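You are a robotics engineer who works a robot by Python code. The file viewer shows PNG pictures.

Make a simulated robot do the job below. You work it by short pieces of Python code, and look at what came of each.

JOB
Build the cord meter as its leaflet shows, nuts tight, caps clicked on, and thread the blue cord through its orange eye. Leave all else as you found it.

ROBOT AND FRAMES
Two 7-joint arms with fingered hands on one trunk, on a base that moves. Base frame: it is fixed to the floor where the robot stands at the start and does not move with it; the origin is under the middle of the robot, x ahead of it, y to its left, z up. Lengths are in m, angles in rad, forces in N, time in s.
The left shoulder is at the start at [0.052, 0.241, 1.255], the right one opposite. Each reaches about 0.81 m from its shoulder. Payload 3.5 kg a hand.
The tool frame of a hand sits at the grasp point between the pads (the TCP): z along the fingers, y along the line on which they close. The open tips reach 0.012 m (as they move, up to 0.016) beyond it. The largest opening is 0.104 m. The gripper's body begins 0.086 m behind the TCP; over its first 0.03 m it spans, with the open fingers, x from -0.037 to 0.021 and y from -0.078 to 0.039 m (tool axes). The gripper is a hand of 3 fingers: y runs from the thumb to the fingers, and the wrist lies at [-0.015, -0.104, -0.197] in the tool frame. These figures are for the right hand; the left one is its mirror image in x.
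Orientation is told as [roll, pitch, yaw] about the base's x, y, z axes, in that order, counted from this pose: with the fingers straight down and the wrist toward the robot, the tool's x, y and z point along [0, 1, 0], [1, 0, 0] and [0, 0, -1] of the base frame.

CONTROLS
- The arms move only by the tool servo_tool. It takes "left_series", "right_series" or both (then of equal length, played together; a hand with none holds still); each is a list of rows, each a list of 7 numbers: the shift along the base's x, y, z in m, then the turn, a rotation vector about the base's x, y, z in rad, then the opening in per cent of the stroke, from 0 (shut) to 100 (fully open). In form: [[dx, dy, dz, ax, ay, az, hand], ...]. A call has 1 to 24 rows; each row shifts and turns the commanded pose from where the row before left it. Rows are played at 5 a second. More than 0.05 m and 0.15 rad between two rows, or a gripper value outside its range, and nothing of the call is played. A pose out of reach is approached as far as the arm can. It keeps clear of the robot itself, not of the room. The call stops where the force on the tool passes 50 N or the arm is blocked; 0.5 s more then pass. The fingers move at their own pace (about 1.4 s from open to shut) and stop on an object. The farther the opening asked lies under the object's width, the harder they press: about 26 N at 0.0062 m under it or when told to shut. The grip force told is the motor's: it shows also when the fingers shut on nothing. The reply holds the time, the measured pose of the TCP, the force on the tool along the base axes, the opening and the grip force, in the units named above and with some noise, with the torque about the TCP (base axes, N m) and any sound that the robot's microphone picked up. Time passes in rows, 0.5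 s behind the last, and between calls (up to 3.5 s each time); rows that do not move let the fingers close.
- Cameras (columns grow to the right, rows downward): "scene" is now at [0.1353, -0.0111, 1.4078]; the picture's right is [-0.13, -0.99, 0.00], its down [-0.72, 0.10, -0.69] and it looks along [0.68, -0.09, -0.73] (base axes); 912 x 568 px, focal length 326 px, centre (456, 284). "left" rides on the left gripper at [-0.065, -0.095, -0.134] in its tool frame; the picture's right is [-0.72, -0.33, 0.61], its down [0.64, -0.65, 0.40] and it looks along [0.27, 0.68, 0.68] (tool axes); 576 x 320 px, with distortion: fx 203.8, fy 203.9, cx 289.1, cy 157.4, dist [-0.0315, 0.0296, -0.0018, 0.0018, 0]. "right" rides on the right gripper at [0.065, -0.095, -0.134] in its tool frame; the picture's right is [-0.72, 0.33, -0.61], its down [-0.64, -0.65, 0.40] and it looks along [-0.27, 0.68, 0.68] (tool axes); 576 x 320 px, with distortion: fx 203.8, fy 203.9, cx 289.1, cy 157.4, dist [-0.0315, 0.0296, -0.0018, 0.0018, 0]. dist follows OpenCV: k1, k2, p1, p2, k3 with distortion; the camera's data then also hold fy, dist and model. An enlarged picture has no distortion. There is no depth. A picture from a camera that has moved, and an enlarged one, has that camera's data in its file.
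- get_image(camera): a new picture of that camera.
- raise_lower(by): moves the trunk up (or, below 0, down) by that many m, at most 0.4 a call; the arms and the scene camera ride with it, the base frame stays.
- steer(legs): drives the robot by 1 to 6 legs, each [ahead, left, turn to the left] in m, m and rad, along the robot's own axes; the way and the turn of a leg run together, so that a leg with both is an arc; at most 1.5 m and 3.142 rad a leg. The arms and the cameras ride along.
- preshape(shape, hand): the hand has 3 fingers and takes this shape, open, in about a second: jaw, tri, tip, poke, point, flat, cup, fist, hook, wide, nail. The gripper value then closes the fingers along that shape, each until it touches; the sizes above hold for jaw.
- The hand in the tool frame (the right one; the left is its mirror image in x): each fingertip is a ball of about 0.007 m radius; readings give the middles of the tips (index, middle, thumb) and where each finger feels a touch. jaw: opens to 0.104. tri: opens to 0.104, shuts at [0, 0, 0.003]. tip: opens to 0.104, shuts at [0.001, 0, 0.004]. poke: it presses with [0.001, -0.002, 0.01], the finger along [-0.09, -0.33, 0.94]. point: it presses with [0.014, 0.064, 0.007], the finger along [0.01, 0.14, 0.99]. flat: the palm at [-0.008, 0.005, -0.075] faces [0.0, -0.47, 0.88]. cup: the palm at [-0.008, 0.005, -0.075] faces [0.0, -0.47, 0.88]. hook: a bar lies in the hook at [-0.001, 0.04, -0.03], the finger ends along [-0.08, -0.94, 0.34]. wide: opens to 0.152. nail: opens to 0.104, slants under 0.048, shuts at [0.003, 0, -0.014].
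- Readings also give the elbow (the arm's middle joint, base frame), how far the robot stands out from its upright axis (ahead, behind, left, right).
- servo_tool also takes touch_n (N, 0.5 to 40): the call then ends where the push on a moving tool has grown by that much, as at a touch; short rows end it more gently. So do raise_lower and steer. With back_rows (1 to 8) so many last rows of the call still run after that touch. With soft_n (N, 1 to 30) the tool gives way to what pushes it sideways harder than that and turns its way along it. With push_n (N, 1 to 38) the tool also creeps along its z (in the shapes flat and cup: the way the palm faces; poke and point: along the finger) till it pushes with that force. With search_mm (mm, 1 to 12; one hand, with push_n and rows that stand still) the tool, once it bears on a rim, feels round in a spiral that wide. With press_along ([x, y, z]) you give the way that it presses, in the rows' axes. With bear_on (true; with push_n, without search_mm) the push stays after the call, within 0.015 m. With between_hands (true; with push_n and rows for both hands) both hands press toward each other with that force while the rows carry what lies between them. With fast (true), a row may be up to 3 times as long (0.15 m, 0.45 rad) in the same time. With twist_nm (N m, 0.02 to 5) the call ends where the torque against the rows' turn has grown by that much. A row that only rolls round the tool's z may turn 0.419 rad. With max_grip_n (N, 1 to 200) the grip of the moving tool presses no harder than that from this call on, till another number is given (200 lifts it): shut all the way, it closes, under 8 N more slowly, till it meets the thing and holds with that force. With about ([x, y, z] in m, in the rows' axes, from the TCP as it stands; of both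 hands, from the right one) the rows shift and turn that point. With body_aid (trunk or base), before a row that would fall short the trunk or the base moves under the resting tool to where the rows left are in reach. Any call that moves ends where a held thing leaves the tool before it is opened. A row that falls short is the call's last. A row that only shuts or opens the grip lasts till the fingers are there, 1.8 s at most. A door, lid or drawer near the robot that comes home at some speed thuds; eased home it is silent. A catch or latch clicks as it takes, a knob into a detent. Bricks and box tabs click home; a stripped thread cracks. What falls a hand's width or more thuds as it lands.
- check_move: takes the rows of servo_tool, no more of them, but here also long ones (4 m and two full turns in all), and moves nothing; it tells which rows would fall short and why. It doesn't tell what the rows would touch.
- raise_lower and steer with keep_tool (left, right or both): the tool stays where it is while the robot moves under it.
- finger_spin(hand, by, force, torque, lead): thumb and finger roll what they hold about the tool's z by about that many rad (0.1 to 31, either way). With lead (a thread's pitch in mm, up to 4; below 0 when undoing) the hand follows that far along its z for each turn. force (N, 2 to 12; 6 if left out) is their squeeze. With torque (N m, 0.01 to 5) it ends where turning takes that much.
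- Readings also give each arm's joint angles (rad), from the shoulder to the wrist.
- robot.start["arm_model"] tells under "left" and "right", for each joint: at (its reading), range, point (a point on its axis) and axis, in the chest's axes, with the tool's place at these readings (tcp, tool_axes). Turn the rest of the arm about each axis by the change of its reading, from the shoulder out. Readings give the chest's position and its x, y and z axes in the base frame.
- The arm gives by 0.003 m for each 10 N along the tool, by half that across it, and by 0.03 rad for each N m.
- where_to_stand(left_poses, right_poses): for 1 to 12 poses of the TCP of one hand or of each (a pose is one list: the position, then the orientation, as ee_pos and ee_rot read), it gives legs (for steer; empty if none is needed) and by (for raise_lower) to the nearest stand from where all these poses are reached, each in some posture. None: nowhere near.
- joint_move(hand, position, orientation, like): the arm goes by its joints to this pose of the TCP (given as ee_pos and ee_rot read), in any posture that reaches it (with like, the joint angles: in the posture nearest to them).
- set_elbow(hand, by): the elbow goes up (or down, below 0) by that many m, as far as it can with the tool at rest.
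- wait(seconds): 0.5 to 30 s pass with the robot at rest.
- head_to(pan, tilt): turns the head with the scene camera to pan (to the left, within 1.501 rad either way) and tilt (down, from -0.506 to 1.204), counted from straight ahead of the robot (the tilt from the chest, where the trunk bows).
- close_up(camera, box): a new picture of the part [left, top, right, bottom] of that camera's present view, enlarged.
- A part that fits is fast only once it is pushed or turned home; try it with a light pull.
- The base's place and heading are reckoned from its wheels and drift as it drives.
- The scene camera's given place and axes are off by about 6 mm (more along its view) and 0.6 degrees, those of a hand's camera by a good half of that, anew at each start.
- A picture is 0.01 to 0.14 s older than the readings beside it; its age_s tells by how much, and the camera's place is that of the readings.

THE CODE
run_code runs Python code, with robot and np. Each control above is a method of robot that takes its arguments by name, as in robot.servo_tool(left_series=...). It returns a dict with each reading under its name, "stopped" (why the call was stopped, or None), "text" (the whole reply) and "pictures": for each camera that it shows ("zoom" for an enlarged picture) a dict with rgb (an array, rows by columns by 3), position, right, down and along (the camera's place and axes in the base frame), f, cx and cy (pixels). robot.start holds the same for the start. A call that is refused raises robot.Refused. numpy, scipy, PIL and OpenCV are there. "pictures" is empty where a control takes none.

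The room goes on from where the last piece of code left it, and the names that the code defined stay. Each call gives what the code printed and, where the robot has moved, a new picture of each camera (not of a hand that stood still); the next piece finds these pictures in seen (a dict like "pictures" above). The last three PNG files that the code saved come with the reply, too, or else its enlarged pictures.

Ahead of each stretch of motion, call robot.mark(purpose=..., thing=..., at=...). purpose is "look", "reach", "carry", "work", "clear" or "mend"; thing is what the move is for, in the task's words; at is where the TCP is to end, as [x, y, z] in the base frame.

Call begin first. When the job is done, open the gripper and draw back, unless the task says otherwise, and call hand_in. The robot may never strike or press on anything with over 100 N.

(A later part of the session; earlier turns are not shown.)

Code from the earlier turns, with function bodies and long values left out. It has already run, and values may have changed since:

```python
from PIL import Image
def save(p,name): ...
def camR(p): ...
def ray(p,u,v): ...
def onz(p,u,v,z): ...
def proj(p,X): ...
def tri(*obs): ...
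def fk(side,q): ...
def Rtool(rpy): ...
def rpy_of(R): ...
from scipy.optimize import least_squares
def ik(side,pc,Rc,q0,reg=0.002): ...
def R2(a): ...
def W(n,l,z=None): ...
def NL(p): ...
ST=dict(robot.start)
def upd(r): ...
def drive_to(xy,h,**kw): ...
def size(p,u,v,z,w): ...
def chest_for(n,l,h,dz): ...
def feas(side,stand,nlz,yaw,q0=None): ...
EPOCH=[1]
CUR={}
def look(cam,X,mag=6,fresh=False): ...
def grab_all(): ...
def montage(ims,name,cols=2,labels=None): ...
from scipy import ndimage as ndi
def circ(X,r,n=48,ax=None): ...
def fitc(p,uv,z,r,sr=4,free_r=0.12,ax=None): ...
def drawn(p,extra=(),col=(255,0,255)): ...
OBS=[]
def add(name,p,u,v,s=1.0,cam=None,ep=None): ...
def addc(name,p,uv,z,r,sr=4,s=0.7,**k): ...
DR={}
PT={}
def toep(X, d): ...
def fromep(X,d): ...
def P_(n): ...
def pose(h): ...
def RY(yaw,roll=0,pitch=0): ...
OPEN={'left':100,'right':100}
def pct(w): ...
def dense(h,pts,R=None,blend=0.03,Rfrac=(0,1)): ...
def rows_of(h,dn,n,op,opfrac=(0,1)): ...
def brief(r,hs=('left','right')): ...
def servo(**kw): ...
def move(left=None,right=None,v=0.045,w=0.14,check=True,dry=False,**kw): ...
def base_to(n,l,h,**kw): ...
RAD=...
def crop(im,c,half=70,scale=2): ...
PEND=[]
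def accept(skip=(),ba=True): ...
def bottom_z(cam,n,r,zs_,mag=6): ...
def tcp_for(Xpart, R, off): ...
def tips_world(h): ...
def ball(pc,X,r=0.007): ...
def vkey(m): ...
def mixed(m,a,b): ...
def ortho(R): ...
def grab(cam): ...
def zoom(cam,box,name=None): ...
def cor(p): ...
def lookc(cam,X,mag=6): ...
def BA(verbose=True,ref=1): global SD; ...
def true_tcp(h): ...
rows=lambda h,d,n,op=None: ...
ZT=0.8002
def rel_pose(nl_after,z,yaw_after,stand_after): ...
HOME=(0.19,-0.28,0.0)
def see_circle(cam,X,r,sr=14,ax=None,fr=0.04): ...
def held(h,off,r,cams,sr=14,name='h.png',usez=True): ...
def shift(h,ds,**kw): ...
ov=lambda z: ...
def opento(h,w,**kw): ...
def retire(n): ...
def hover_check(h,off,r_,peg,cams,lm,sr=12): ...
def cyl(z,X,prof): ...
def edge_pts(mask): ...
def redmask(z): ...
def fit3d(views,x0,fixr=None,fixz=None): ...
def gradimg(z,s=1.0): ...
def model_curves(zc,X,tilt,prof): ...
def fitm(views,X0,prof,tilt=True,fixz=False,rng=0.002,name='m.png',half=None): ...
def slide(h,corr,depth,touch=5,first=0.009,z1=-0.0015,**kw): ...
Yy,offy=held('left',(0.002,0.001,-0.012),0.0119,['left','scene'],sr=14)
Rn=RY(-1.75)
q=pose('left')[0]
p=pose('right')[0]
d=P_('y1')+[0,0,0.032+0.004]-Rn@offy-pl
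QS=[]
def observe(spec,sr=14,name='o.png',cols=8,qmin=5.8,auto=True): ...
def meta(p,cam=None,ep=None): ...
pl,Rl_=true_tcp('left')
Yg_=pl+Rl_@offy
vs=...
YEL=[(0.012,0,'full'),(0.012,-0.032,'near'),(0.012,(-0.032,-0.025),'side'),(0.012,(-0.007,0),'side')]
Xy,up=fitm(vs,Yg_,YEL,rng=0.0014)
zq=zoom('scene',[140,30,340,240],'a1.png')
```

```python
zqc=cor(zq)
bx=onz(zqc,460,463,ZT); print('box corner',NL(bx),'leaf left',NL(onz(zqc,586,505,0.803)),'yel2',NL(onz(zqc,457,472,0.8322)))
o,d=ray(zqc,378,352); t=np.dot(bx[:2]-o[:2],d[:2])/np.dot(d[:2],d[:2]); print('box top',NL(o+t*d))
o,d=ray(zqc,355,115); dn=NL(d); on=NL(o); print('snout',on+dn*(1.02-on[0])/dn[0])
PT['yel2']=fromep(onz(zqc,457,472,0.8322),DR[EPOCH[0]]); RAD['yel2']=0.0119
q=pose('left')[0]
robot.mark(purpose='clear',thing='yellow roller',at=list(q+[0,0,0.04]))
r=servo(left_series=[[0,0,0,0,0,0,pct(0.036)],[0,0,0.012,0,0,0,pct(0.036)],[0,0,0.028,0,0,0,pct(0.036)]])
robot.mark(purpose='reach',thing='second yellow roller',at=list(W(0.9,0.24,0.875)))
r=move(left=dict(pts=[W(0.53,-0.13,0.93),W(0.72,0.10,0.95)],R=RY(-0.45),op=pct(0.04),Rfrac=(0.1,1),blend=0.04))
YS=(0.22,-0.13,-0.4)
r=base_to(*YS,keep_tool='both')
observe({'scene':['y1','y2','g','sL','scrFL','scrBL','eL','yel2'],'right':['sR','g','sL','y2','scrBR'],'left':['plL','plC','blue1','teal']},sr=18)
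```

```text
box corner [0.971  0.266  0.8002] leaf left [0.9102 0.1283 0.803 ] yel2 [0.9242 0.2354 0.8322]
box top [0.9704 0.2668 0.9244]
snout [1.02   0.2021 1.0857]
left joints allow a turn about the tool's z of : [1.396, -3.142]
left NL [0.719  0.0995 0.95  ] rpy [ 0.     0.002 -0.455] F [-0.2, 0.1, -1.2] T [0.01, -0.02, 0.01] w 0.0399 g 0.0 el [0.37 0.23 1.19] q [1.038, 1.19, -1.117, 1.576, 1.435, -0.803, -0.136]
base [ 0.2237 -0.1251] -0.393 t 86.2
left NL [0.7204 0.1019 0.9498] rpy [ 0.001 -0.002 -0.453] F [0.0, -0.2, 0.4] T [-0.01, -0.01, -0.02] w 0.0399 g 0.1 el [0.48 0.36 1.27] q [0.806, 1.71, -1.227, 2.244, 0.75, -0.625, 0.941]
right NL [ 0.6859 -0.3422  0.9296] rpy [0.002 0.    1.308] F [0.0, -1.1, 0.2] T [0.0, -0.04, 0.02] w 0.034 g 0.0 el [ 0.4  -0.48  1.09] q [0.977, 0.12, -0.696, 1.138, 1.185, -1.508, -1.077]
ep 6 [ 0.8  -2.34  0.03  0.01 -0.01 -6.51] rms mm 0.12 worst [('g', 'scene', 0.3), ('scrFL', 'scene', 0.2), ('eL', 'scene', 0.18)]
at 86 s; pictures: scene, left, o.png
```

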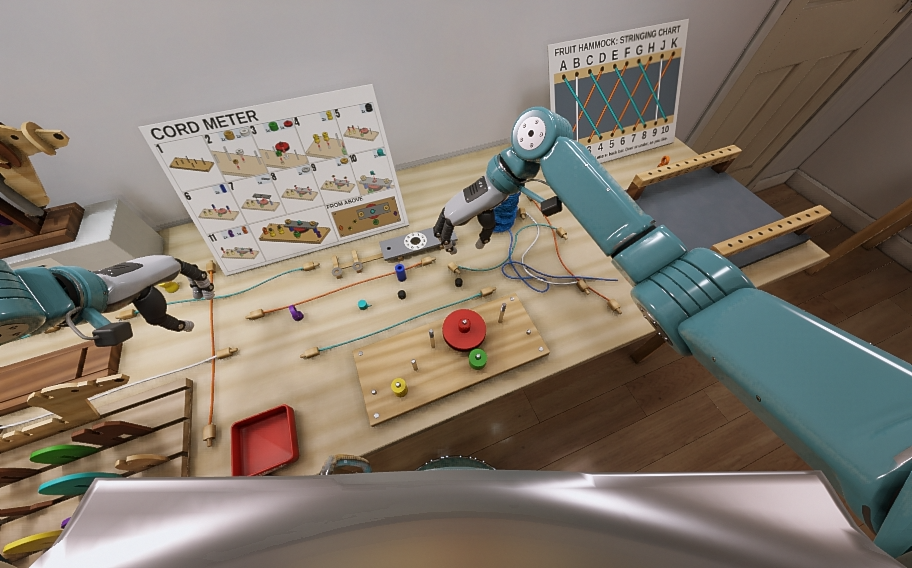

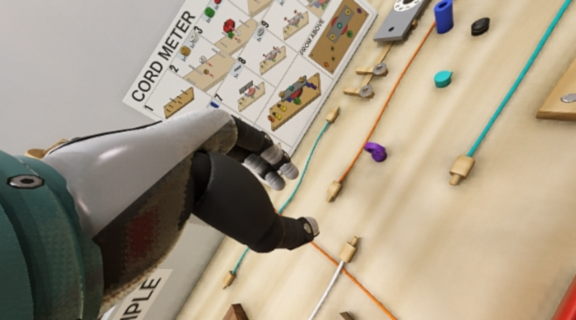

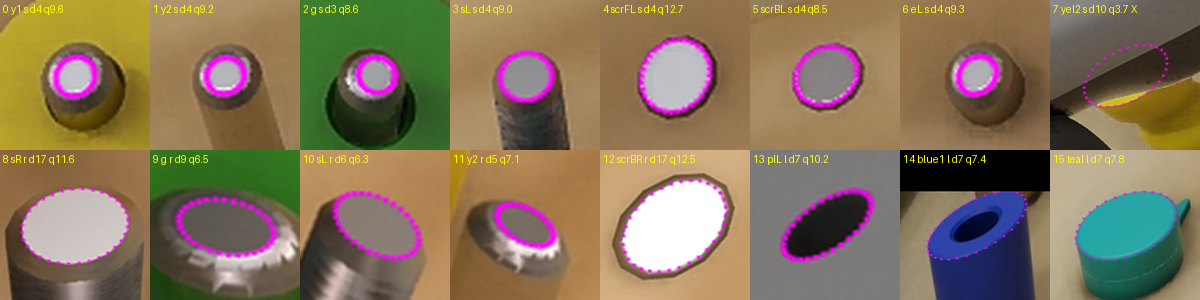

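```python
yp=NL(P_('yel2')); print(yp)
for yw in(-0.55,-0.45): move(left=dict(pts=[W(0.88,0.21,0.93),W(yp[0]-0.008,yp[1]-0.004,0.87),W(yp[0],yp[1],0.82)],R=RY(yw),blend=0.04),dry=True)
```

```text
[0.9237 0.2374 0.8321]
9 rows every row is in reach
left fingertips at the last pose, as now bent (base frame): [[0.879, 0.406, 0.816], [0.885, 0.423, 0.816], [0.83, 0.43, 0.817]]
9 rows every row is in reach
left fingertips at the last pose, as now bent (base frame): [[0.88, 0.409, 0.816], [0.885, 0.426, 0.816], [0.829, 0.427, 0.817]]
at 86 s; pictures: scene
```

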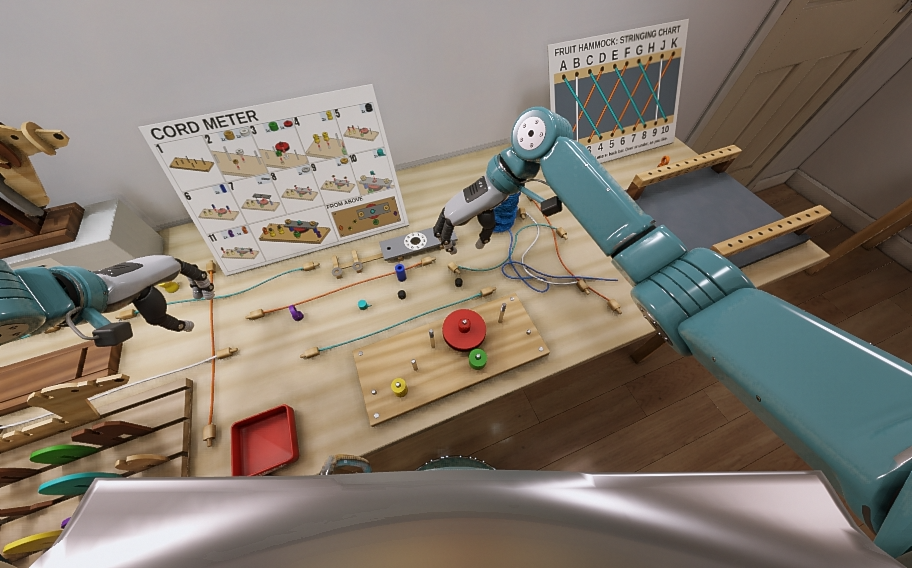

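```python
r=move(left=dict(pts=[W(0.88,0.21,0.93),W(yp[0]-0.008,yp[1]-0.004,0.87)],R=RY(-0.6),blend=0.04))
grab('left'); grab('scene')
s1=see_circle('left',P_('yel2'),0.0119,25); s2=see_circle('scene',P_('yel2'),0.0119,14)
A=onz(s1[0],*s1[1],0.8322); B=onz(s2[0],*s2[1],0.8322); print(NL(A),s1[2],NL(B),s2[2],NL(tri((s1[0],*s1[1]),(s2[0],*s2[1]))[0]))
montage([s1[4],s2[4]],'a1.png')
```

```text
left joints allow a turn about the tool's z of : [0.175, -0.175]
left NL [0.9153 0.2344 0.8704] rpy [-0.003  0.005 -0.596] F [0.5, -0.1, -0.7] T [0.03, 0.0, 0.02] w 0.0399 g 0.0 el [0.58 0.26 1.16] q [0.869, 1.087, -0.934, 0.728, 1.941, -0.799, -0.934]
[0.9231 0.2399 0.8322] 0.0121346882841106 [0.9233 0.238  0.8322] 0.011983884351358094 [0.9254 0.2399 0.8296]
at 88 s; pictures: scene, left, a1.png
```

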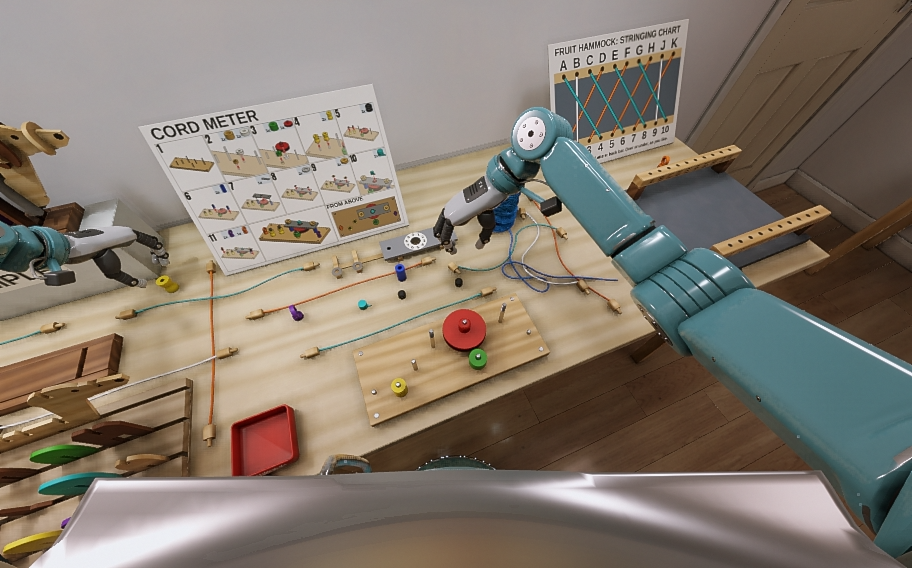

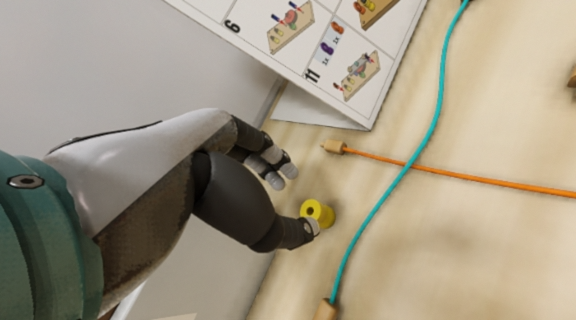

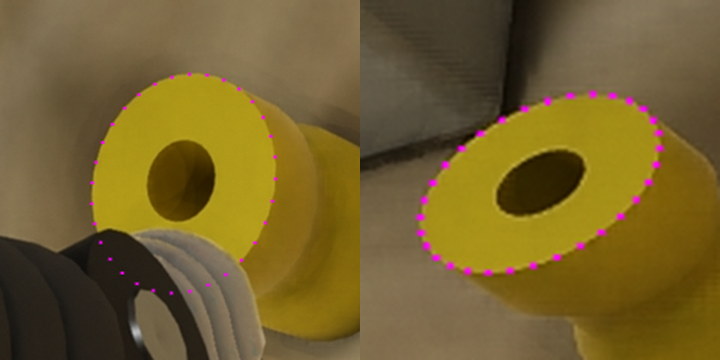

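```python
pl,Rl_=true_tcp('left'); Rn=RY(-0.55); tg=tcp_for(A,Rn,(0.0008,0)); tg[2]=0.8205; d=tg-pl; q=pose('left')[0]; print(NL(d))
r=move(left=dict(pts=[q+[d[0],d[1],-0.018],q+d],R=Rn,op=pct(0.036),blend=0.012),v=0.02)
if not r['stopped']:
    r=servo(left_series=[[0,0,0,0,0,0,0]]*3,max_grip_n=14); brief(r,['left']); print(r['left_fingertips'])
```

```text
[ 0.0067  0.0046 -0.0488]
left joints allow a turn about the tool's z of : [0.0, 0.0]
left NL [0.9233 0.238  0.8201] rpy [ 0.004 -0.004 -0.553] F [0.0, -0.8, 0.8] T [0.02, 0.05, -0.03] w 0.0374 g 0.0 el [0.61 0.2  1.13] q [0.944, 0.85, -0.852, 0.267, 1.976, -0.831, -1.229]
left_mean force : [0.09, -0.03, 0.06]
left_touch : [[-0.0035, 0.0091, 0.0025], [0.008, 0.0084, 0.0029], [0.0012, -0.0134, 0.0017]]
right_mean force : [0.03, -0.11, -0.11]
left joints allow a turn about the tool's z of : [0.0, 0.0]
left NL [0.923  0.2383 0.8198] rpy [ 0.004 -0.003 -0.553] F [-0.2, -0.1, 0.1] T [0.01, 0.0, 0.02] w 0.017 g 14.2 el [0.61 0.2  1.13] q [0.942, 0.852, -0.853, 0.271, 1.976, -0.831, -1.225]
[[-0.0049, 0.0123, 0.0039], [0.0123, 0.0119, 0.0027], [-0.0005, -0.0175, 0.0025]]
at 92 s; pictures: scene, left
```

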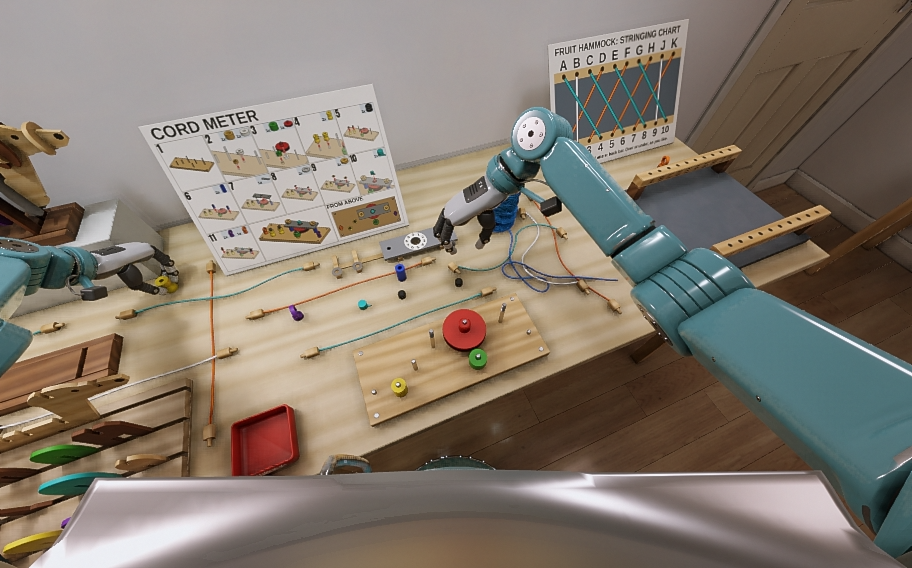

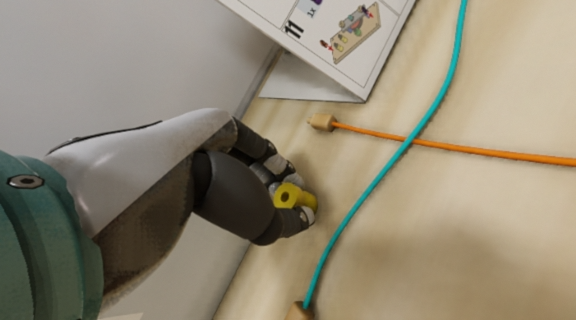

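```python
q=pose('left')[0]
robot.mark(purpose='carry',thing='second yellow roller',at=list(W(0.544,-0.183,0.835)))
r=move(left=dict(pts=[q+W(-0.006,-0.004,0.05),W(0.84,0.18,0.92),W(0.70,0.05,0.94)],R=RY(-0.9),Rfrac=(0.3,1),blend=0.04),v=0.04)
r=base_to(*HOME,keep_tool='both')
observe({'scene':['y1','y2','g','sL','scrFL','scrBL','scrFR','eL'],'right':['sR','g','sL','y2','scrBR'],'left':['y1','y2','eL','scrBL','sL','blue1']},sr=18)
Yy,offy=held('left',(0.001,-0.002,-0.013),0.0119,['left','scene'],sr=20)
```

```text
left_touch : [[-0.0032, 0.0089, 0.0031], [0.0077, 0.0093, 0.0039], [0.0005, -0.0119, 0.0029]]
left joints allow a turn about the tool's z of : [0.0, -2.443]
left NL [0.6974 0.0493 0.9421] rpy [-0.002 -0.002 -0.899] F [0.1, -0.2, -0.1] T [-0.01, 0.0, 0.0] w 0.0158 g 14.4 el [0.5  0.35 1.26] q [0.696, 1.616, -1.094, 2.203, 1.122, -0.524, 0.272]
base [ 0.1865 -0.2822] -0.001 t 97.9
left_touch : [[-0.0034, 0.0083, 0.004], [0.008, 0.0099, 0.0041], [0.0, -0.0125, 0.003]]
left NL [0.6976 0.048  0.941 ] rpy [ 0.    -0.001 -0.898] F [0.3, 0.0, -0.3] T [-0.01, -0.01, 0.05] w 0.0154 g 14.3 el [0.37 0.21 1.17] q [0.979, 1.089, -1.018, 1.522, 1.667, -0.953, -0.677]
right NL [ 0.6866 -0.3438  0.9297] rpy [-0.002  0.003  1.312] F [-0.4, -0.2, 0.0] T [0.01, 0.0, 0.01] w 0.034 g 0.0 el [ 0.45 -0.59  1.05] q [0.792, 0.281, -0.628, 1.518, 1.025, -1.424, -0.639]
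ep 7 [ 0.74 -1.75 -0.07  0.03  0.02 -6.26] rms mm 0.13 worst [('eL', 'scene', 0.25), ('y1', 'scene', 0.24), ('y2', 'scene', 0.2)]
left on z: NL [0.6991 0.0497 0.954 ] tool [ 0.0012 -0.0006 -0.013 ] r 0.0116
scene on z: NL [0.6995 0.0494 0.954 ] tool [ 0.0014 -0.0001 -0.013 ] r 0.01192
tri NL [0.6996 0.0496 0.9536] tool [ 0.0016 -0.0001 -0.0126] [0.0002, 0.0002]
at 98 s; pictures: scene, left, o.png, h.png
```

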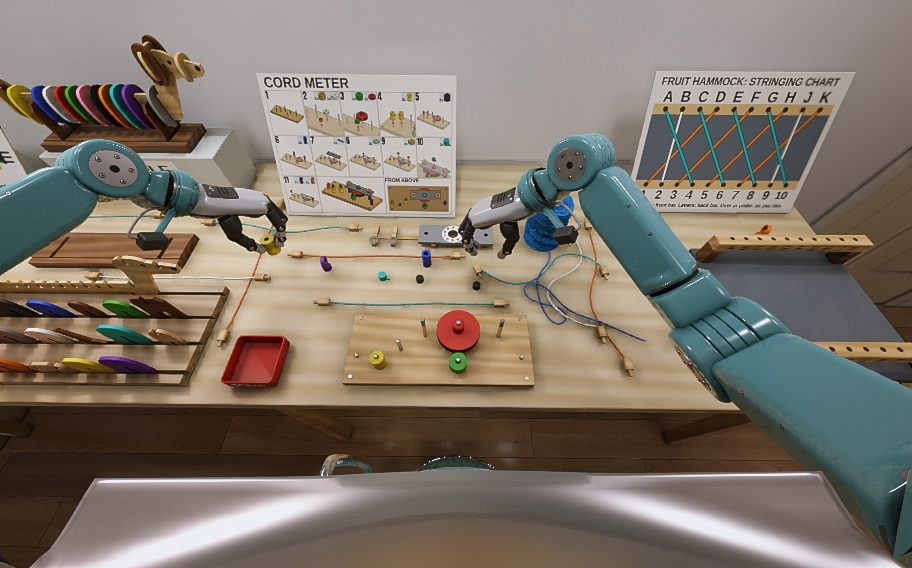

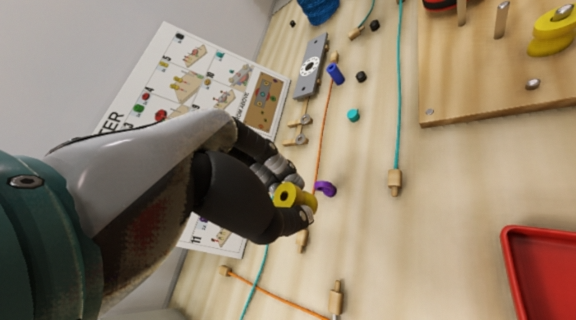

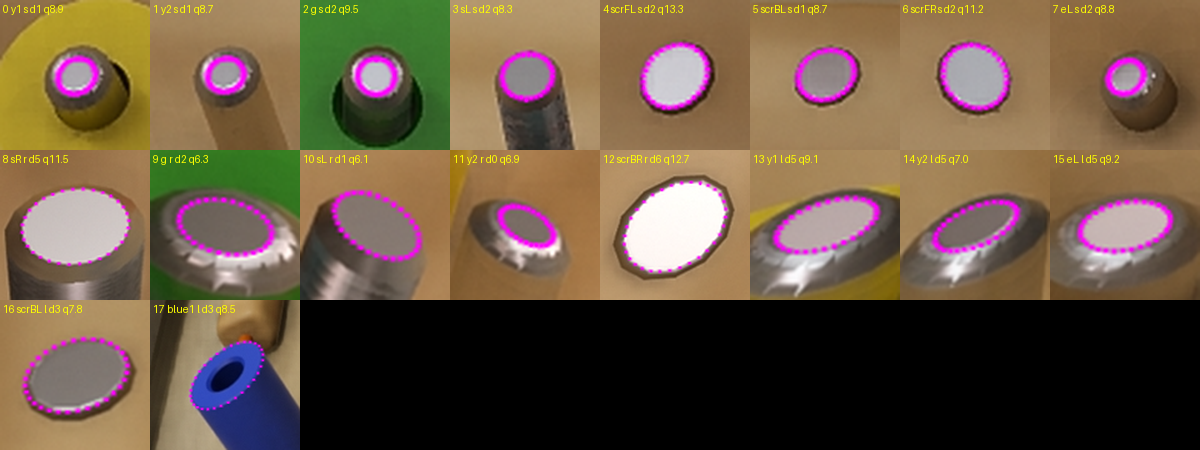

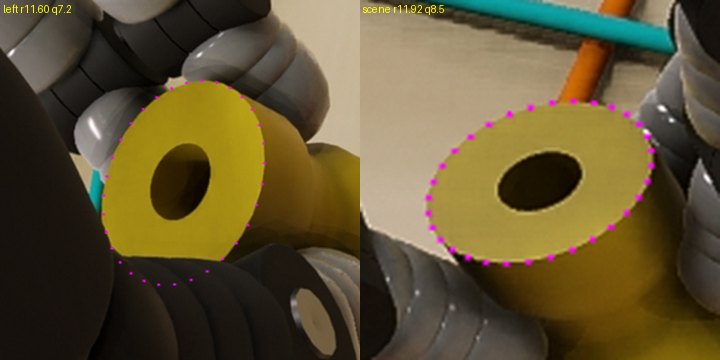

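```python
def to_hover(h,off,target,yaw,zpass,v=0.04,other=None,blend=0.025,**kw):
    pt,_=true_tcp(h); Rn=RY(yaw); p=pose(h)[0]; d=target-Rn@off-pt
    via=p+[d[0],d[1],0]; via[2]=zpass
    sp={h:dict(pts=[via,p+d],R=Rn,Rfrac=(0,0.8),blend=blend)}
    if other: sp['left' if h=='right' else 'right']=other
    return move(v=v,**sp,**kw)
r=to_hover('left',offy,P_('y2')+[0,0,0.036],-1.85,0.925)
observe({'scene':['g','scrFL','scrFR','eR','sR'],'right':['sR','g','sL','y1','scrBR'],'left':['g','y1','eL','scrFL','scrBL','scrFR','blue1']})
pl,Rl_=true_tcp('left'); Yg_=pl+Rl_@offy
vs=[v for v in (lookc('left',Yg_-[0,0,.014],4),lookc('scene',Yg_-[0,0,.014],6),lookc('right',Yg_-[0,0,.025],4)) if v is not None]
Xy,up=fitm(vs,Yg_,YEL,rng=0.0014); print('err',NL(P_('y2')-(Xy-up*0.032)))
```

```text
left_touch : [[-0.0043, 0.0088, 0.0045], [0.0076, 0.0101, 0.0046], [0.0008, -0.0123, 0.0012]]
left joints allow a turn about the tool's z of : [2.793, -2.618]
left NL [ 0.5436 -0.1827  0.8803] rpy [ 0.002 -0.003 -1.851] F [0.4, 0.4, -0.9] T [0.0, -0.01, 0.0] w 0.0155 g 14.7 el [0.42 0.14 1.1 ] q [0.908, 0.744, -1.225, 1.861, 1.522, -1.112, -0.949]
ep 7 [ 0.8  -1.6  -0.1   0.    0.01 -6.06] rms mm 0.14 worst [('eR', 'scene', 0.32), ('g', 'scene', 0.25), ('y1', 'scene', 0.24)]
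fit NL [ 0.5454 -0.1826  0.8931] axis NL [-0.0091 -0.0169  0.9998] q 4.34
err [-0.0014 -0.0007 -0.0043]
at 100 s; pictures: scene, left, o.png, m.png
```

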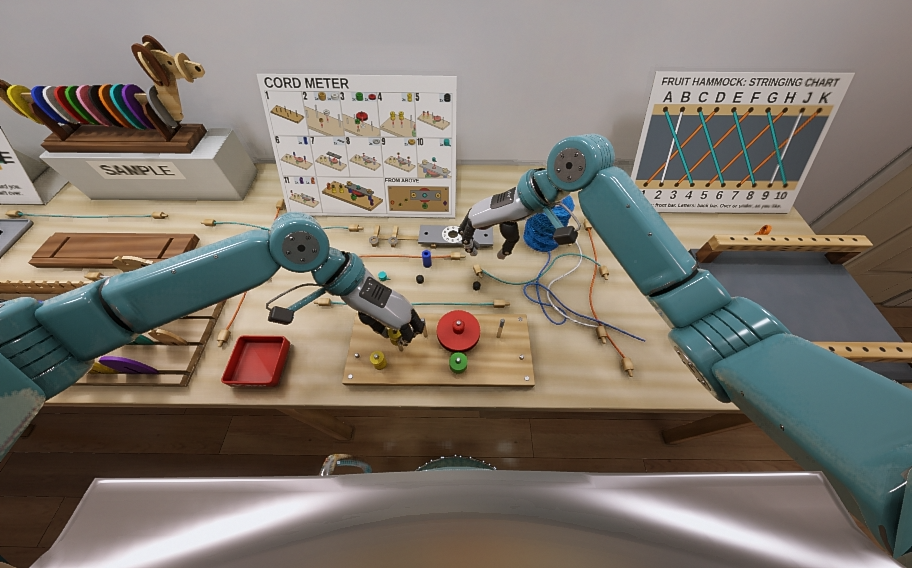

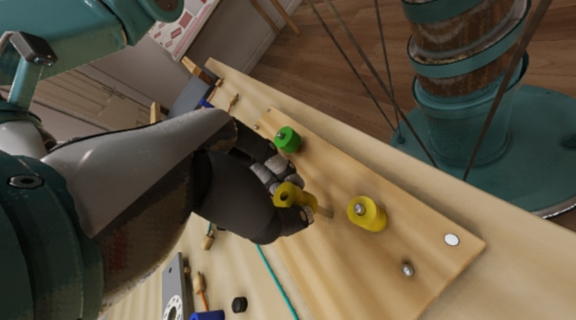

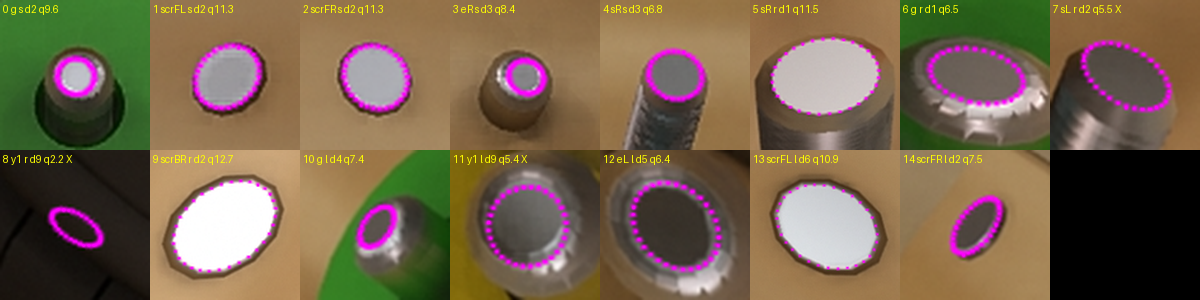

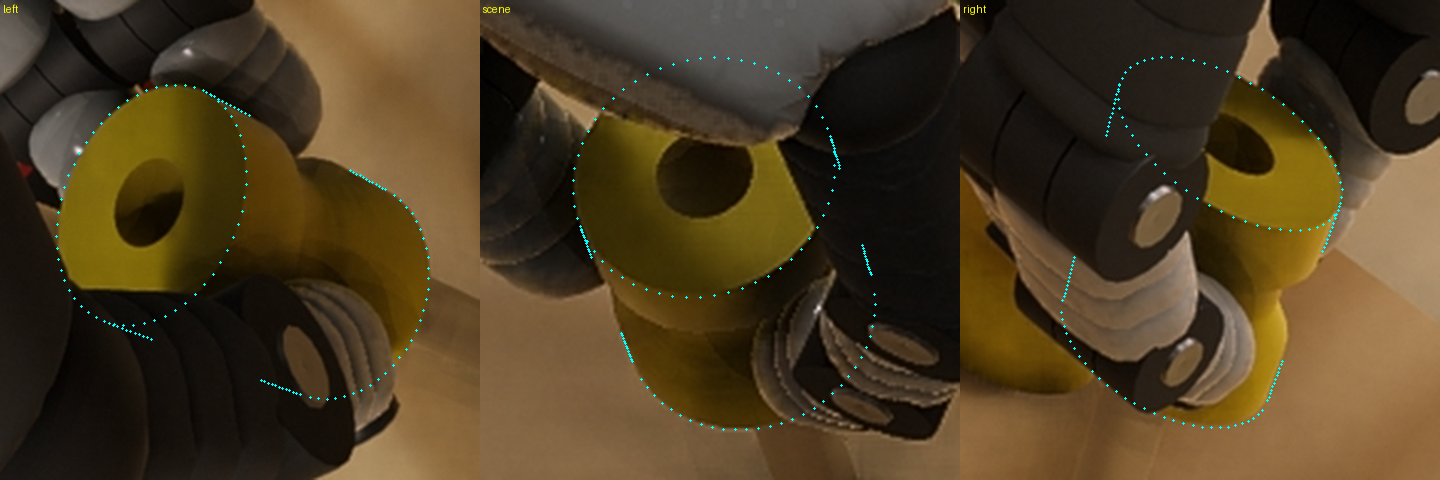

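```python
r=slide('left',W(-0.0013,-0.0005),0.0447)
if not r['stopped'] or pose('left')[0][2]<0.84:
    q=pose('left')[0]
    robot.mark(purpose='clear',thing='second yellow roller',at=list(q+[0,0,0.04]))
    r=servo(left_series=[[0,0,0,0,0,0,pct(0.036)],[0,0,0.012,0,0,0,pct(0.036)],[0,0,0.028,0,0,0,pct(0.036)]])
    robot.mark(purpose='reach',thing='black cap',at=list(W(0.705,-0.205,0.87)))
    r=move(left=dict(pts=[q+[0,0,0.09],W(0.66,-0.13,0.92)],R=RY(-1.0),Rfrac=(0.2,1),blend=0.03))
    r=upd(robot.preshape(shape='tip',hand='right')); OPEN['right']=100; print(r['text'])
```

```text
left_touch : [[-0.0031, 0.009, 0.0041], [0.0081, 0.0102, 0.0041], [0.0014, -0.0123, 0.0023]]
left joints allow a turn about the tool's z of : [2.793, -2.793]
left NL [ 0.543  -0.183   0.8358] rpy [ 0.002 -0.005 -1.849] F [0.0, 0.9, 1.2] T [-0.05, -0.01, -0.01] w 0.0155 g 14.1 el [0.42 0.13 1.08] q [0.84, 0.707, -1.251, 1.759, 1.487, -1.051, -1.038]
went down 0.0445 of 0.0447
left joints allow a turn about the tool's z of : [2.793, -1.745]
left NL [ 0.66   -0.1304  0.9191] rpy [-0.011  0.001 -0.999] F [0.2, -0.1, -0.5] T [-0.02, 0.02, 0.02] w 0.0361 g 0.0 el [0.42 0.17 1.12] q [0.946, 0.831, -1.096, 1.812, 1.216, -0.958, -0.166]
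time: 108.4
left_ee_pos: [0.6726, 0.0066, 0.9191]
left_ee_rot: [-0.009, 0.0, -0.795]
left_force: [0.3, 0.4, 0.5]
left_torque: [-0.04, 0.0, -0.02]
left_width: 0.0361
left_grip_force: 0.0
left_shape: jaw
left_fingertips: [[-0.0062, 0.0251, 0.0041], [0.0103, 0.0247, 0.0039], [0.001, -0.0271, 0.0031]]
left_joint angles: [0.946, 0.831, -1.096, 1.813, 1.215, -0.958, -0.166]
left_elbow: [0.3751, 0.2466, 1.1214]
right_ee_pos: [0.7421, -0.1964, 0.9297]
right_ee_rot: [-0.002, 0.003, 1.517]
right_force: [0.8, -1.0, -0.6]
right_torque: [0.03, -0.01, -0.01]
right_width: 0.0946
right_grip_force: 0.0
right_shape: tip
right_fingertips: [[0.0007, 0.0548, 0.0029], [-0.0089, -0.0027, -0.0444], [0.0, -0.0585, 0.0018]]
right_joint angles: [0.792, 0.281, -0.628, 1.518, 1.025, -1.426, -0.639]
right_elbow: [0.5602, -0.4905, 1.0511]
trunk travel left (down, up): [-0.354, 0.4]
robot x, y, heading: [0.24, -0.2382, 0.204]
stands out: [0.546, 0.24, 0.521, 0.381]
chest position: [0.2745, -0.2316, 1.2593]
chest axes: [[0.9757, 0.2006, -0.0883], [-0.2014, 0.9795, 0.0], [0.0865, 0.0178, 0.9961]]
head pan, tilt: [0.0, 0.998]
at 108 s; pictures: scene, right, left
```

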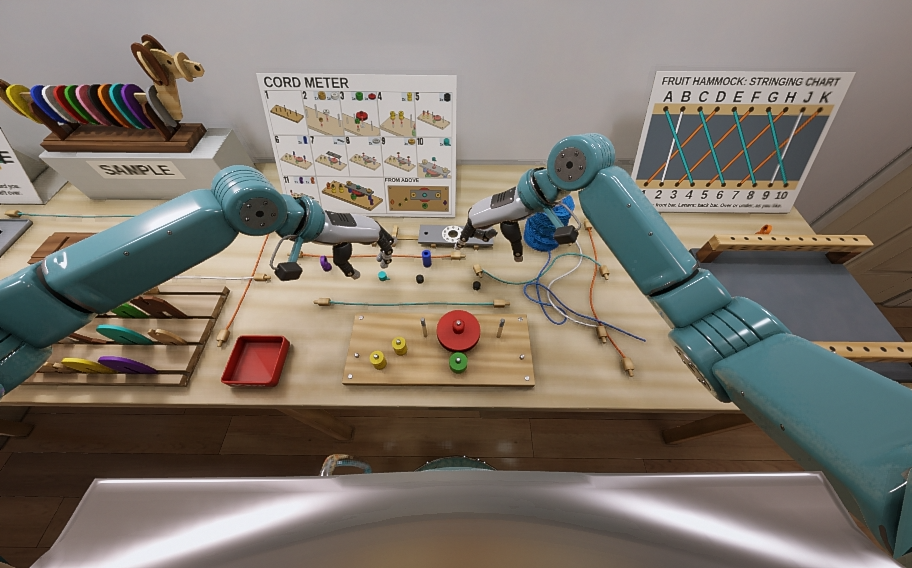

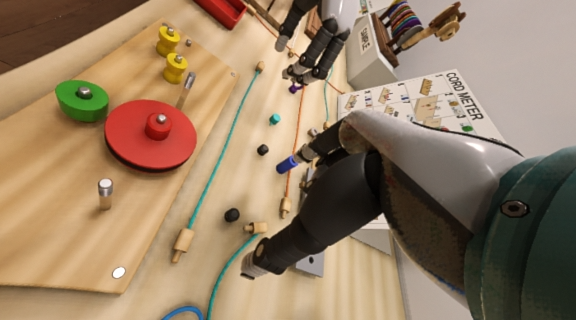

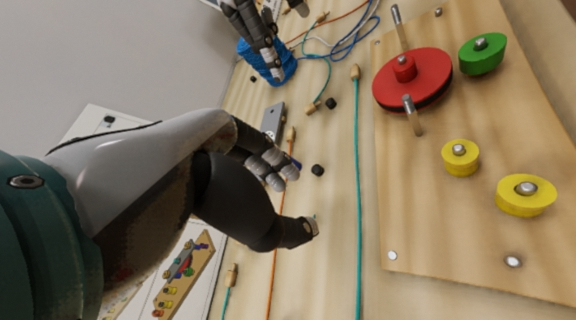

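```python
observe({'right':['sR','g','sL','y2','y1','scrBR'],'left':['y1','y2','g','sL','eL','scrBL']})
c1=W(0.7075,-0.2075,0.813); c2=W(0.687,-0.33,0.813)
vs2=[lookc('right',c2-[0,0,.006]),lookc('left',c2),lookc('scene',c2)]; vs1=[lookc('left',c1-[0,0,.006]),lookc('right',c1),lookc('scene',c1)]
def blackpts(z,X):
    a=np.asarray(z['rgb']).astype(float); m=ndi.binary_opening(a.max(2)<75,iterations=2); m=ndi.binary_fill_holes(ndi.binary_closing(m,iterations=3))
    lab,n=ndi.label(m); u,v=proj(cor(z),X); k=min(range(1,n+1),key=lambda i:np.hypot(*(np.array(ndi.center_of_mass(lab==i))-[v,u]))+(1e3 if (lab==i).sum()<200 else 0))
    return edge_pts(lab==k)
from scipy.spatial import ConvexHull
def sil_res(zc,pts,X,prof):
    P=np.vstack([proj(zc,circ([X[0],X[1],X[2]+dz],r_,40)) for r_,dz in prof]); h=ConvexHull(P)
    return (pts@h.equations[:,:2].T+h.equations[:,2]).max(1)*np.dot(X-zc['position'],zc['along'])/zc['f']
def capprof(x): return [(x[0],0),(x[0],x[1]),(0.0048,x[2])]
data=[[(cor(z),blackpts(z,c)[::3]) for z in vs] for vs,c in((vs1,c1),(vs2,c2))]
def f(x): return np.concatenate([sil_res(zc,pts,np.r_[x[3+2*i:5+2*i],ZT],capprof(x)) for i in(0,1) for zc,pts in data[i]])
s=least_squares(f,np.r_[0.008,0.011,0.014,c1[:2],c2[:2]],loss='cauchy',f_scale=0.0003,x_scale=1e-3); x=s.x; print(x[:3],NL(x[3:5]),NL(x[5:7]),np.median(np.abs(s.fun)))
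CAPX=x[:3].copy(); cap1=np.r_[x[3:5],ZT]; cap2=np.r_[x[5:7],ZT]
montage([crop(drawn(z,cyl(z,c,[(r_,ZT+dz) for r_,dz in capprof(x)])),proj(cor(z),c+[0,0,.006]),90,2) for vs,c in((vs1,cap1),(vs2,cap2)) for z in vs],'a1.png',3)
zq=lookc('scene',cap2,5); save(zq,'a2.png')
```

```text
ep 7 [ 0.64 -1.51 -0.18 -0.06 -0.03 -6.16] rms mm 0.29 worst [('y2', 'right', 1.19), ('g', 'right', 0.99), ('y1', 'right', 0.59)]
[0.0082 0.0127 0.0153] [ 0.7097 -0.2088] [ 0.6909 -0.3314] 0.00023628203249895618
at 115 s; pictures: o.png, a1.png, a2.png
```

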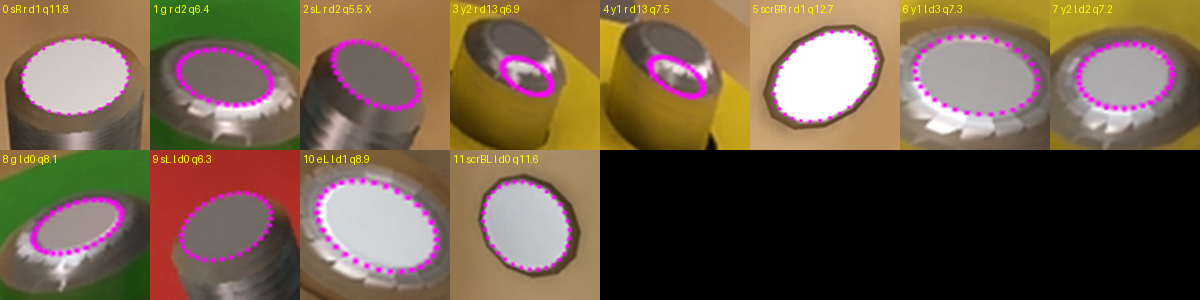

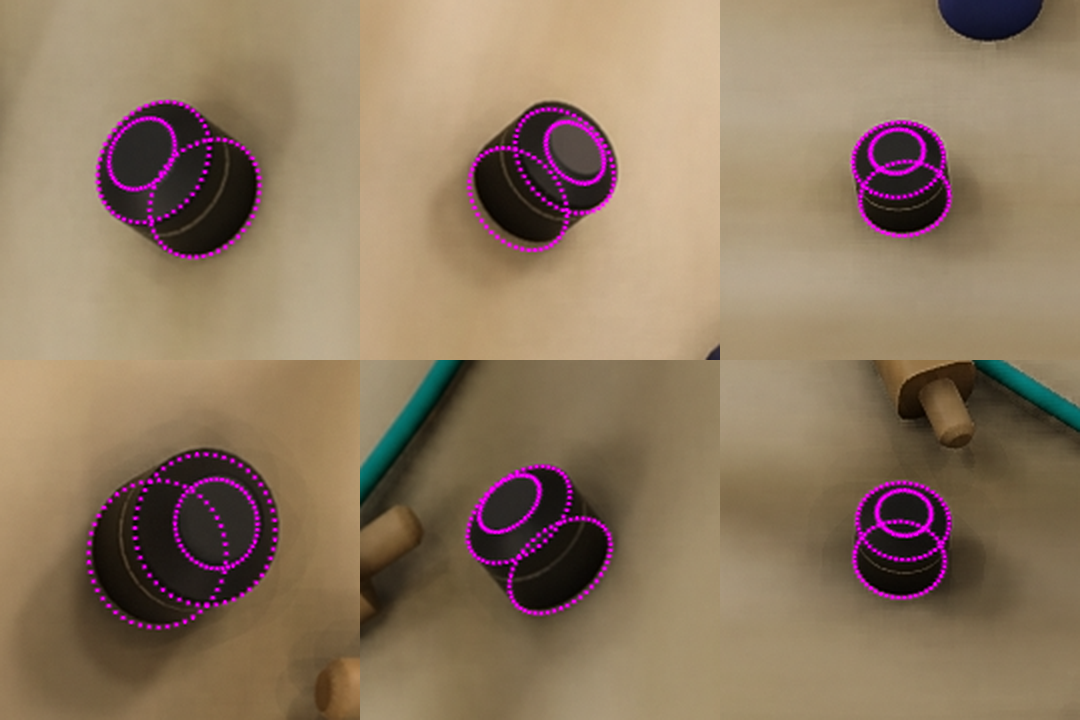

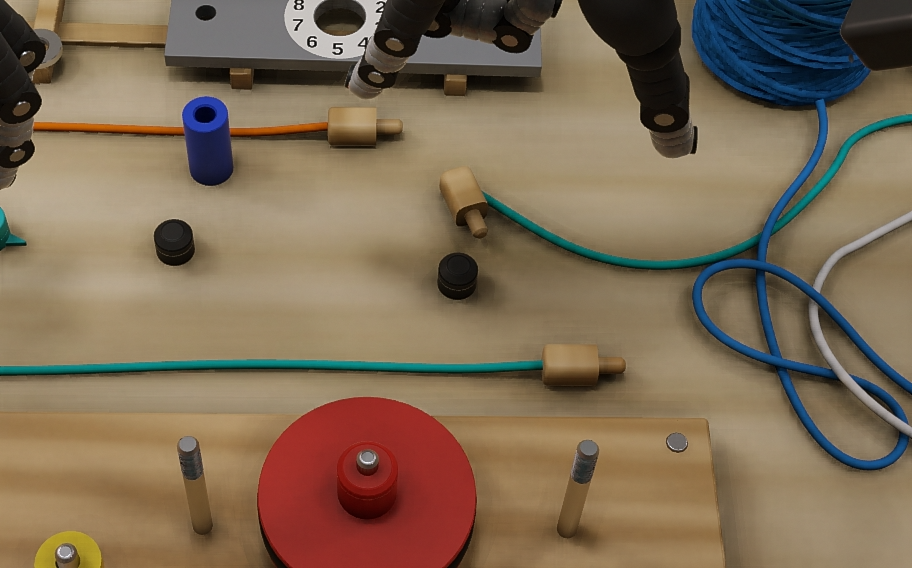

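```python
OBS[:]=[o for o in OBS if not(o[1]['vid']==CUR['right']['vid'] and o[0] in('y1','y2') and o is [x for x in OBS if x[0]==o[0] and x[1]['cam']=='right'][-1])]
def accept(skip=(),ba=True):
    new=[o for k,o in enumerate(PEND) if k not in skip]; OBS.extend(new); PEND.clear()
    if not ba: return
    for _ in range(4):
        en,obs=BA(False); bad=[(e,o) for e,o in zip(en,obs) if any(o is n for n in new) and e>0.00045]
        if not bad: break
        e,o=max(bad,key=lambda t:t[0]); print('drop',o[0],o[1]['cam'],round(e*1e3,2)); OBS[:]=[x for x in OBS if x is not o]
    BA()
BA()
data=[[(cor(z),blackpts(z,c)[::3]) for z in vs] for vs,c in((vs1,c1),(vs2,c2))]
s=least_squares(f,x,loss='cauchy',f_scale=0.0003,x_scale=1e-3); x=s.x; print(x[:3],NL(x[3:5]),NL(x[5:7]),np.median(np.abs(s.fun)))
CAPX=x[:3].copy(); cap1=np.r_[x[3:5],ZT]; cap2=np.r_[x[5:7],ZT]
r=upd(robot.preshape(shape='tip',hand='left')); OPEN['left']=100
grab('right')
def grasp_go(h,X,yaw,z,off=(0,0),op=None,hover=0.025,v=0.03,other=None,**kw):
    pt,_=true_tcp(h); Rn=RY(yaw); tg=tcp_for(X,Rn,off); tg[2]=z; d=tg-pt; p=pose(h)[0]
    pts=[p+d+[0,0,hover],p+d] if -d[2]>hover+0.004 else [p+[d[0],d[1],d[2]*0.3],p+d]
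    sp={h:dict(pts=pts,R=Rn,op=op,Rfrac=(0,0.7),opfrac=(0,0.4),blend=0.015)}
    if other: sp['left' if h=='right' else 'right']=other
    return move(v=v,**sp,**kw)
robot.mark(purpose='reach',thing='black cap',at=list(np.r_[cap2[:2],0.813]))
r=grasp_go('right',cap2,1.45,0.83,off=(0.0005,-0.001),op=pct(0.034),v=0.02)
print(r['right_fingertips'])
```

```text
ep 7 [ 0.75 -1.64 -0.11  0.03  0.01 -5.89] rms mm 0.13 worst [('eR', 'scene', 0.32), ('g', 'scene', 0.26), ('eL', 'scene', 0.23)]
[0.0082 0.0124 0.0078] [ 0.7099 -0.209 ] [ 0.691  -0.3317] 0.0001798888640751368
right joints allow a turn about the tool's z of : [1.745, -0.698]
right NL [ 0.6911 -0.3307  0.8296] rpy [0.002 0.003 1.448] F [-0.7, -0.3, 0.4] T [-0.01, 0.01, 0.0] w 0.0346 g 0.1 el [ 0.44 -0.56  1.04] q [0.768, 0.185, -0.689, 1.154, 1.068, -1.251, -1.004]
[[0.0015, 0.0203, 0.0035], [-0.0073, -0.0046, -0.0473], [-0.0003, -0.0218, 0.0022]]
at 120 s; pictures: scene, right, left
```

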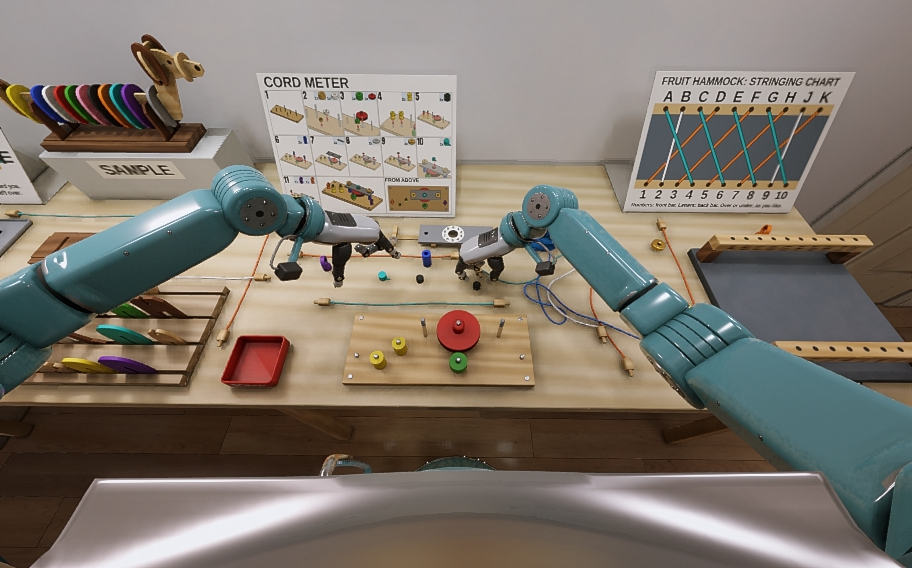

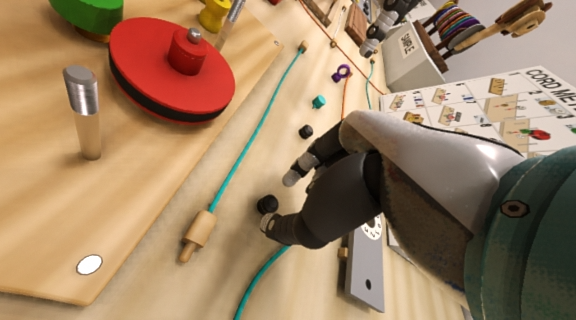

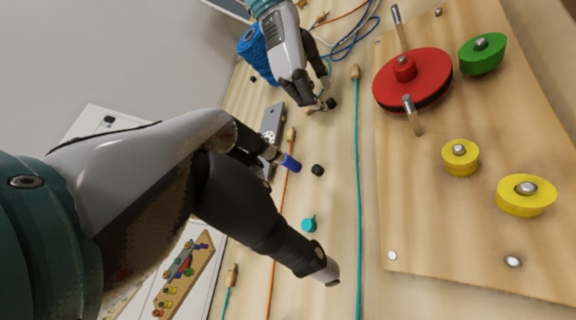

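```python
CAPX=np.array([0.008,0.0125,0.015])
observe({'right':['scrBR','sR','plR','teal','sL']})
def capfit_(views,X0):
    dat=[(cor(z),blackpts(z,X0+[0,0,.007])[::2]) for z in views]
    s=least_squares(lambda x:np.concatenate([sil_res(zc,pts,np.r_[x,X0[2]],capprof(CAPX)) for zc,pts in dat]),X0[:2],loss='cauchy',f_scale=0.0003,x_scale=1e-3)
    return np.r_[s.x,X0[2]]
zr_=lookc('right',cap2+[0,0,.008],5); cc=capfit_([zr_],cap2); pt,Rt=true_tcp('right'); print(NL(cc),NL(cap2),Rt.T@(cc-pt))
grab('scene'); zs_=lookc('scene',cap2+[0,0,.02])
tw=[pt+Rt@np.array(t) for t in ST['right_fingertips']]
montage([drawn(zr_,cyl(zr_,cc,[(r_,ZT+dz) for r_,dz in capprof(CAPX)])+[ball(cor(zr_),t,0.006) for t in tw]),drawn(zs_,[ball(cor(zs_),t,0.006) for t in tw]).crop((312,204,600,364)).resize((576,320),Image.LANCZOS)],'a1.png')
```

```text
ep 7 [ 0.87 -1.61 -0.14  0.04  0.03 -6.14] rms mm 0.13 worst [('eR', 'scene', 0.32), ('g', 'scene', 0.26), ('eL', 'scene', 0.23)]
[ 0.6912 -0.3316  0.8002] [ 0.691  -0.3317  0.8002] [ 0.0001 -0.0001  0.0304]
at 123 s; pictures: o.png, a1.png
```

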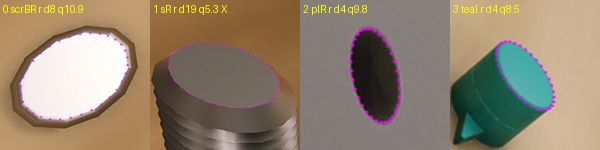

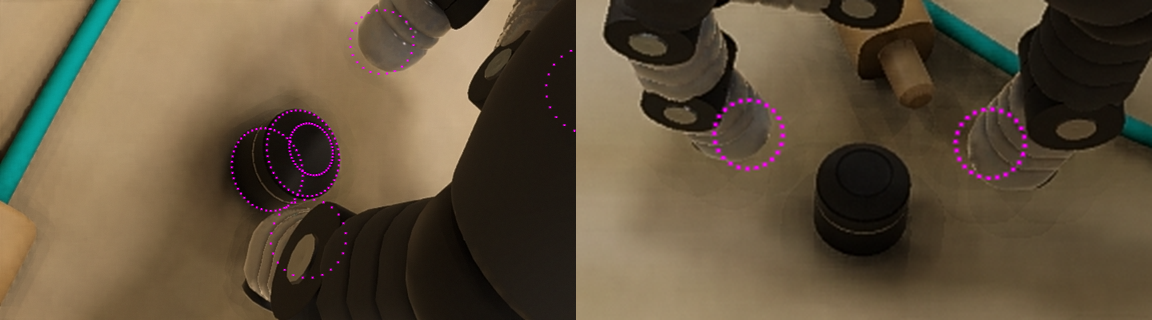

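```python
d=tcp_for(cc,Rt,(0.0004,-0.0005))-pt; d[2]=0.8132-pt[2]
r=servo(right_series=[[d[0],d[1],d[2]*0.35,0,0,0,pct(0.03)],[0,0,d[2]*0.35,0,0,0,pct(0.03)],[0,0,d[2]*0.2,0,0,0,pct(0.03)],[0,0,d[2]*0.1,0,0,0,pct(0.03)]],touch_n=4); brief(r,['right'])
r=servo(right_series=[[0,0,0,0,0,0,0]]*3,max_grip_n=16); brief(r,['right']); print(r['right_fingertips'])
grab_all(); zr_=lookc('right',cap2+[0,0,.008],5); zs_=lookc('scene',cap2+[0,0,.01]); zl_=lookc('left',cap2+[0,0,.01])
montage([zr_,drawn(zs_).crop((312,204,600,364)).resize((576,320),Image.LANCZOS),zl_],'a1.png',3)
```

```text
right_touch : [[0.0027, 0.0249, 0.0129], None, None]
right joints allow a turn about the tool's z of : [1.571, -0.524]
right NL [ 0.6923 -0.3307  0.8121] rpy [0.002 0.003 1.448] F [-0.9, 0.4, 0.5] T [0.01, 0.01, -0.01] w 0.0295 g 0.1 el [ 0.45 -0.55  1.04] q [0.761, 0.166, -0.691, 1.089, 1.068, -1.213, -1.051]
left_mean force : [-0.06, 0.09, -0.17]
right_mean force : [-0.14, 0.17, 0.38]
right_touch : [[0.0029, 0.0073, 0.0038], None, [-0.0012, -0.0089, 0.003]]
right joints allow a turn about the tool's z of : [1.571, -0.524]
right NL [ 0.6915 -0.3314  0.8132] rpy [0.002 0.003 1.448] F [-0.4, 0.1, 0.6] T [0.02, 0.01, -0.01] w 0.0096 g 16.2 el [ 0.44 -0.56  1.03] q [0.761, 0.166, -0.691, 1.087, 1.07, -1.213, -1.052]
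[[0.0042, 0.011, 0.0035], [-0.0078, -0.0041, -0.0554], [-0.0018, -0.014, 0.0017]]
at 128 s; pictures: scene, right, a1.png
```

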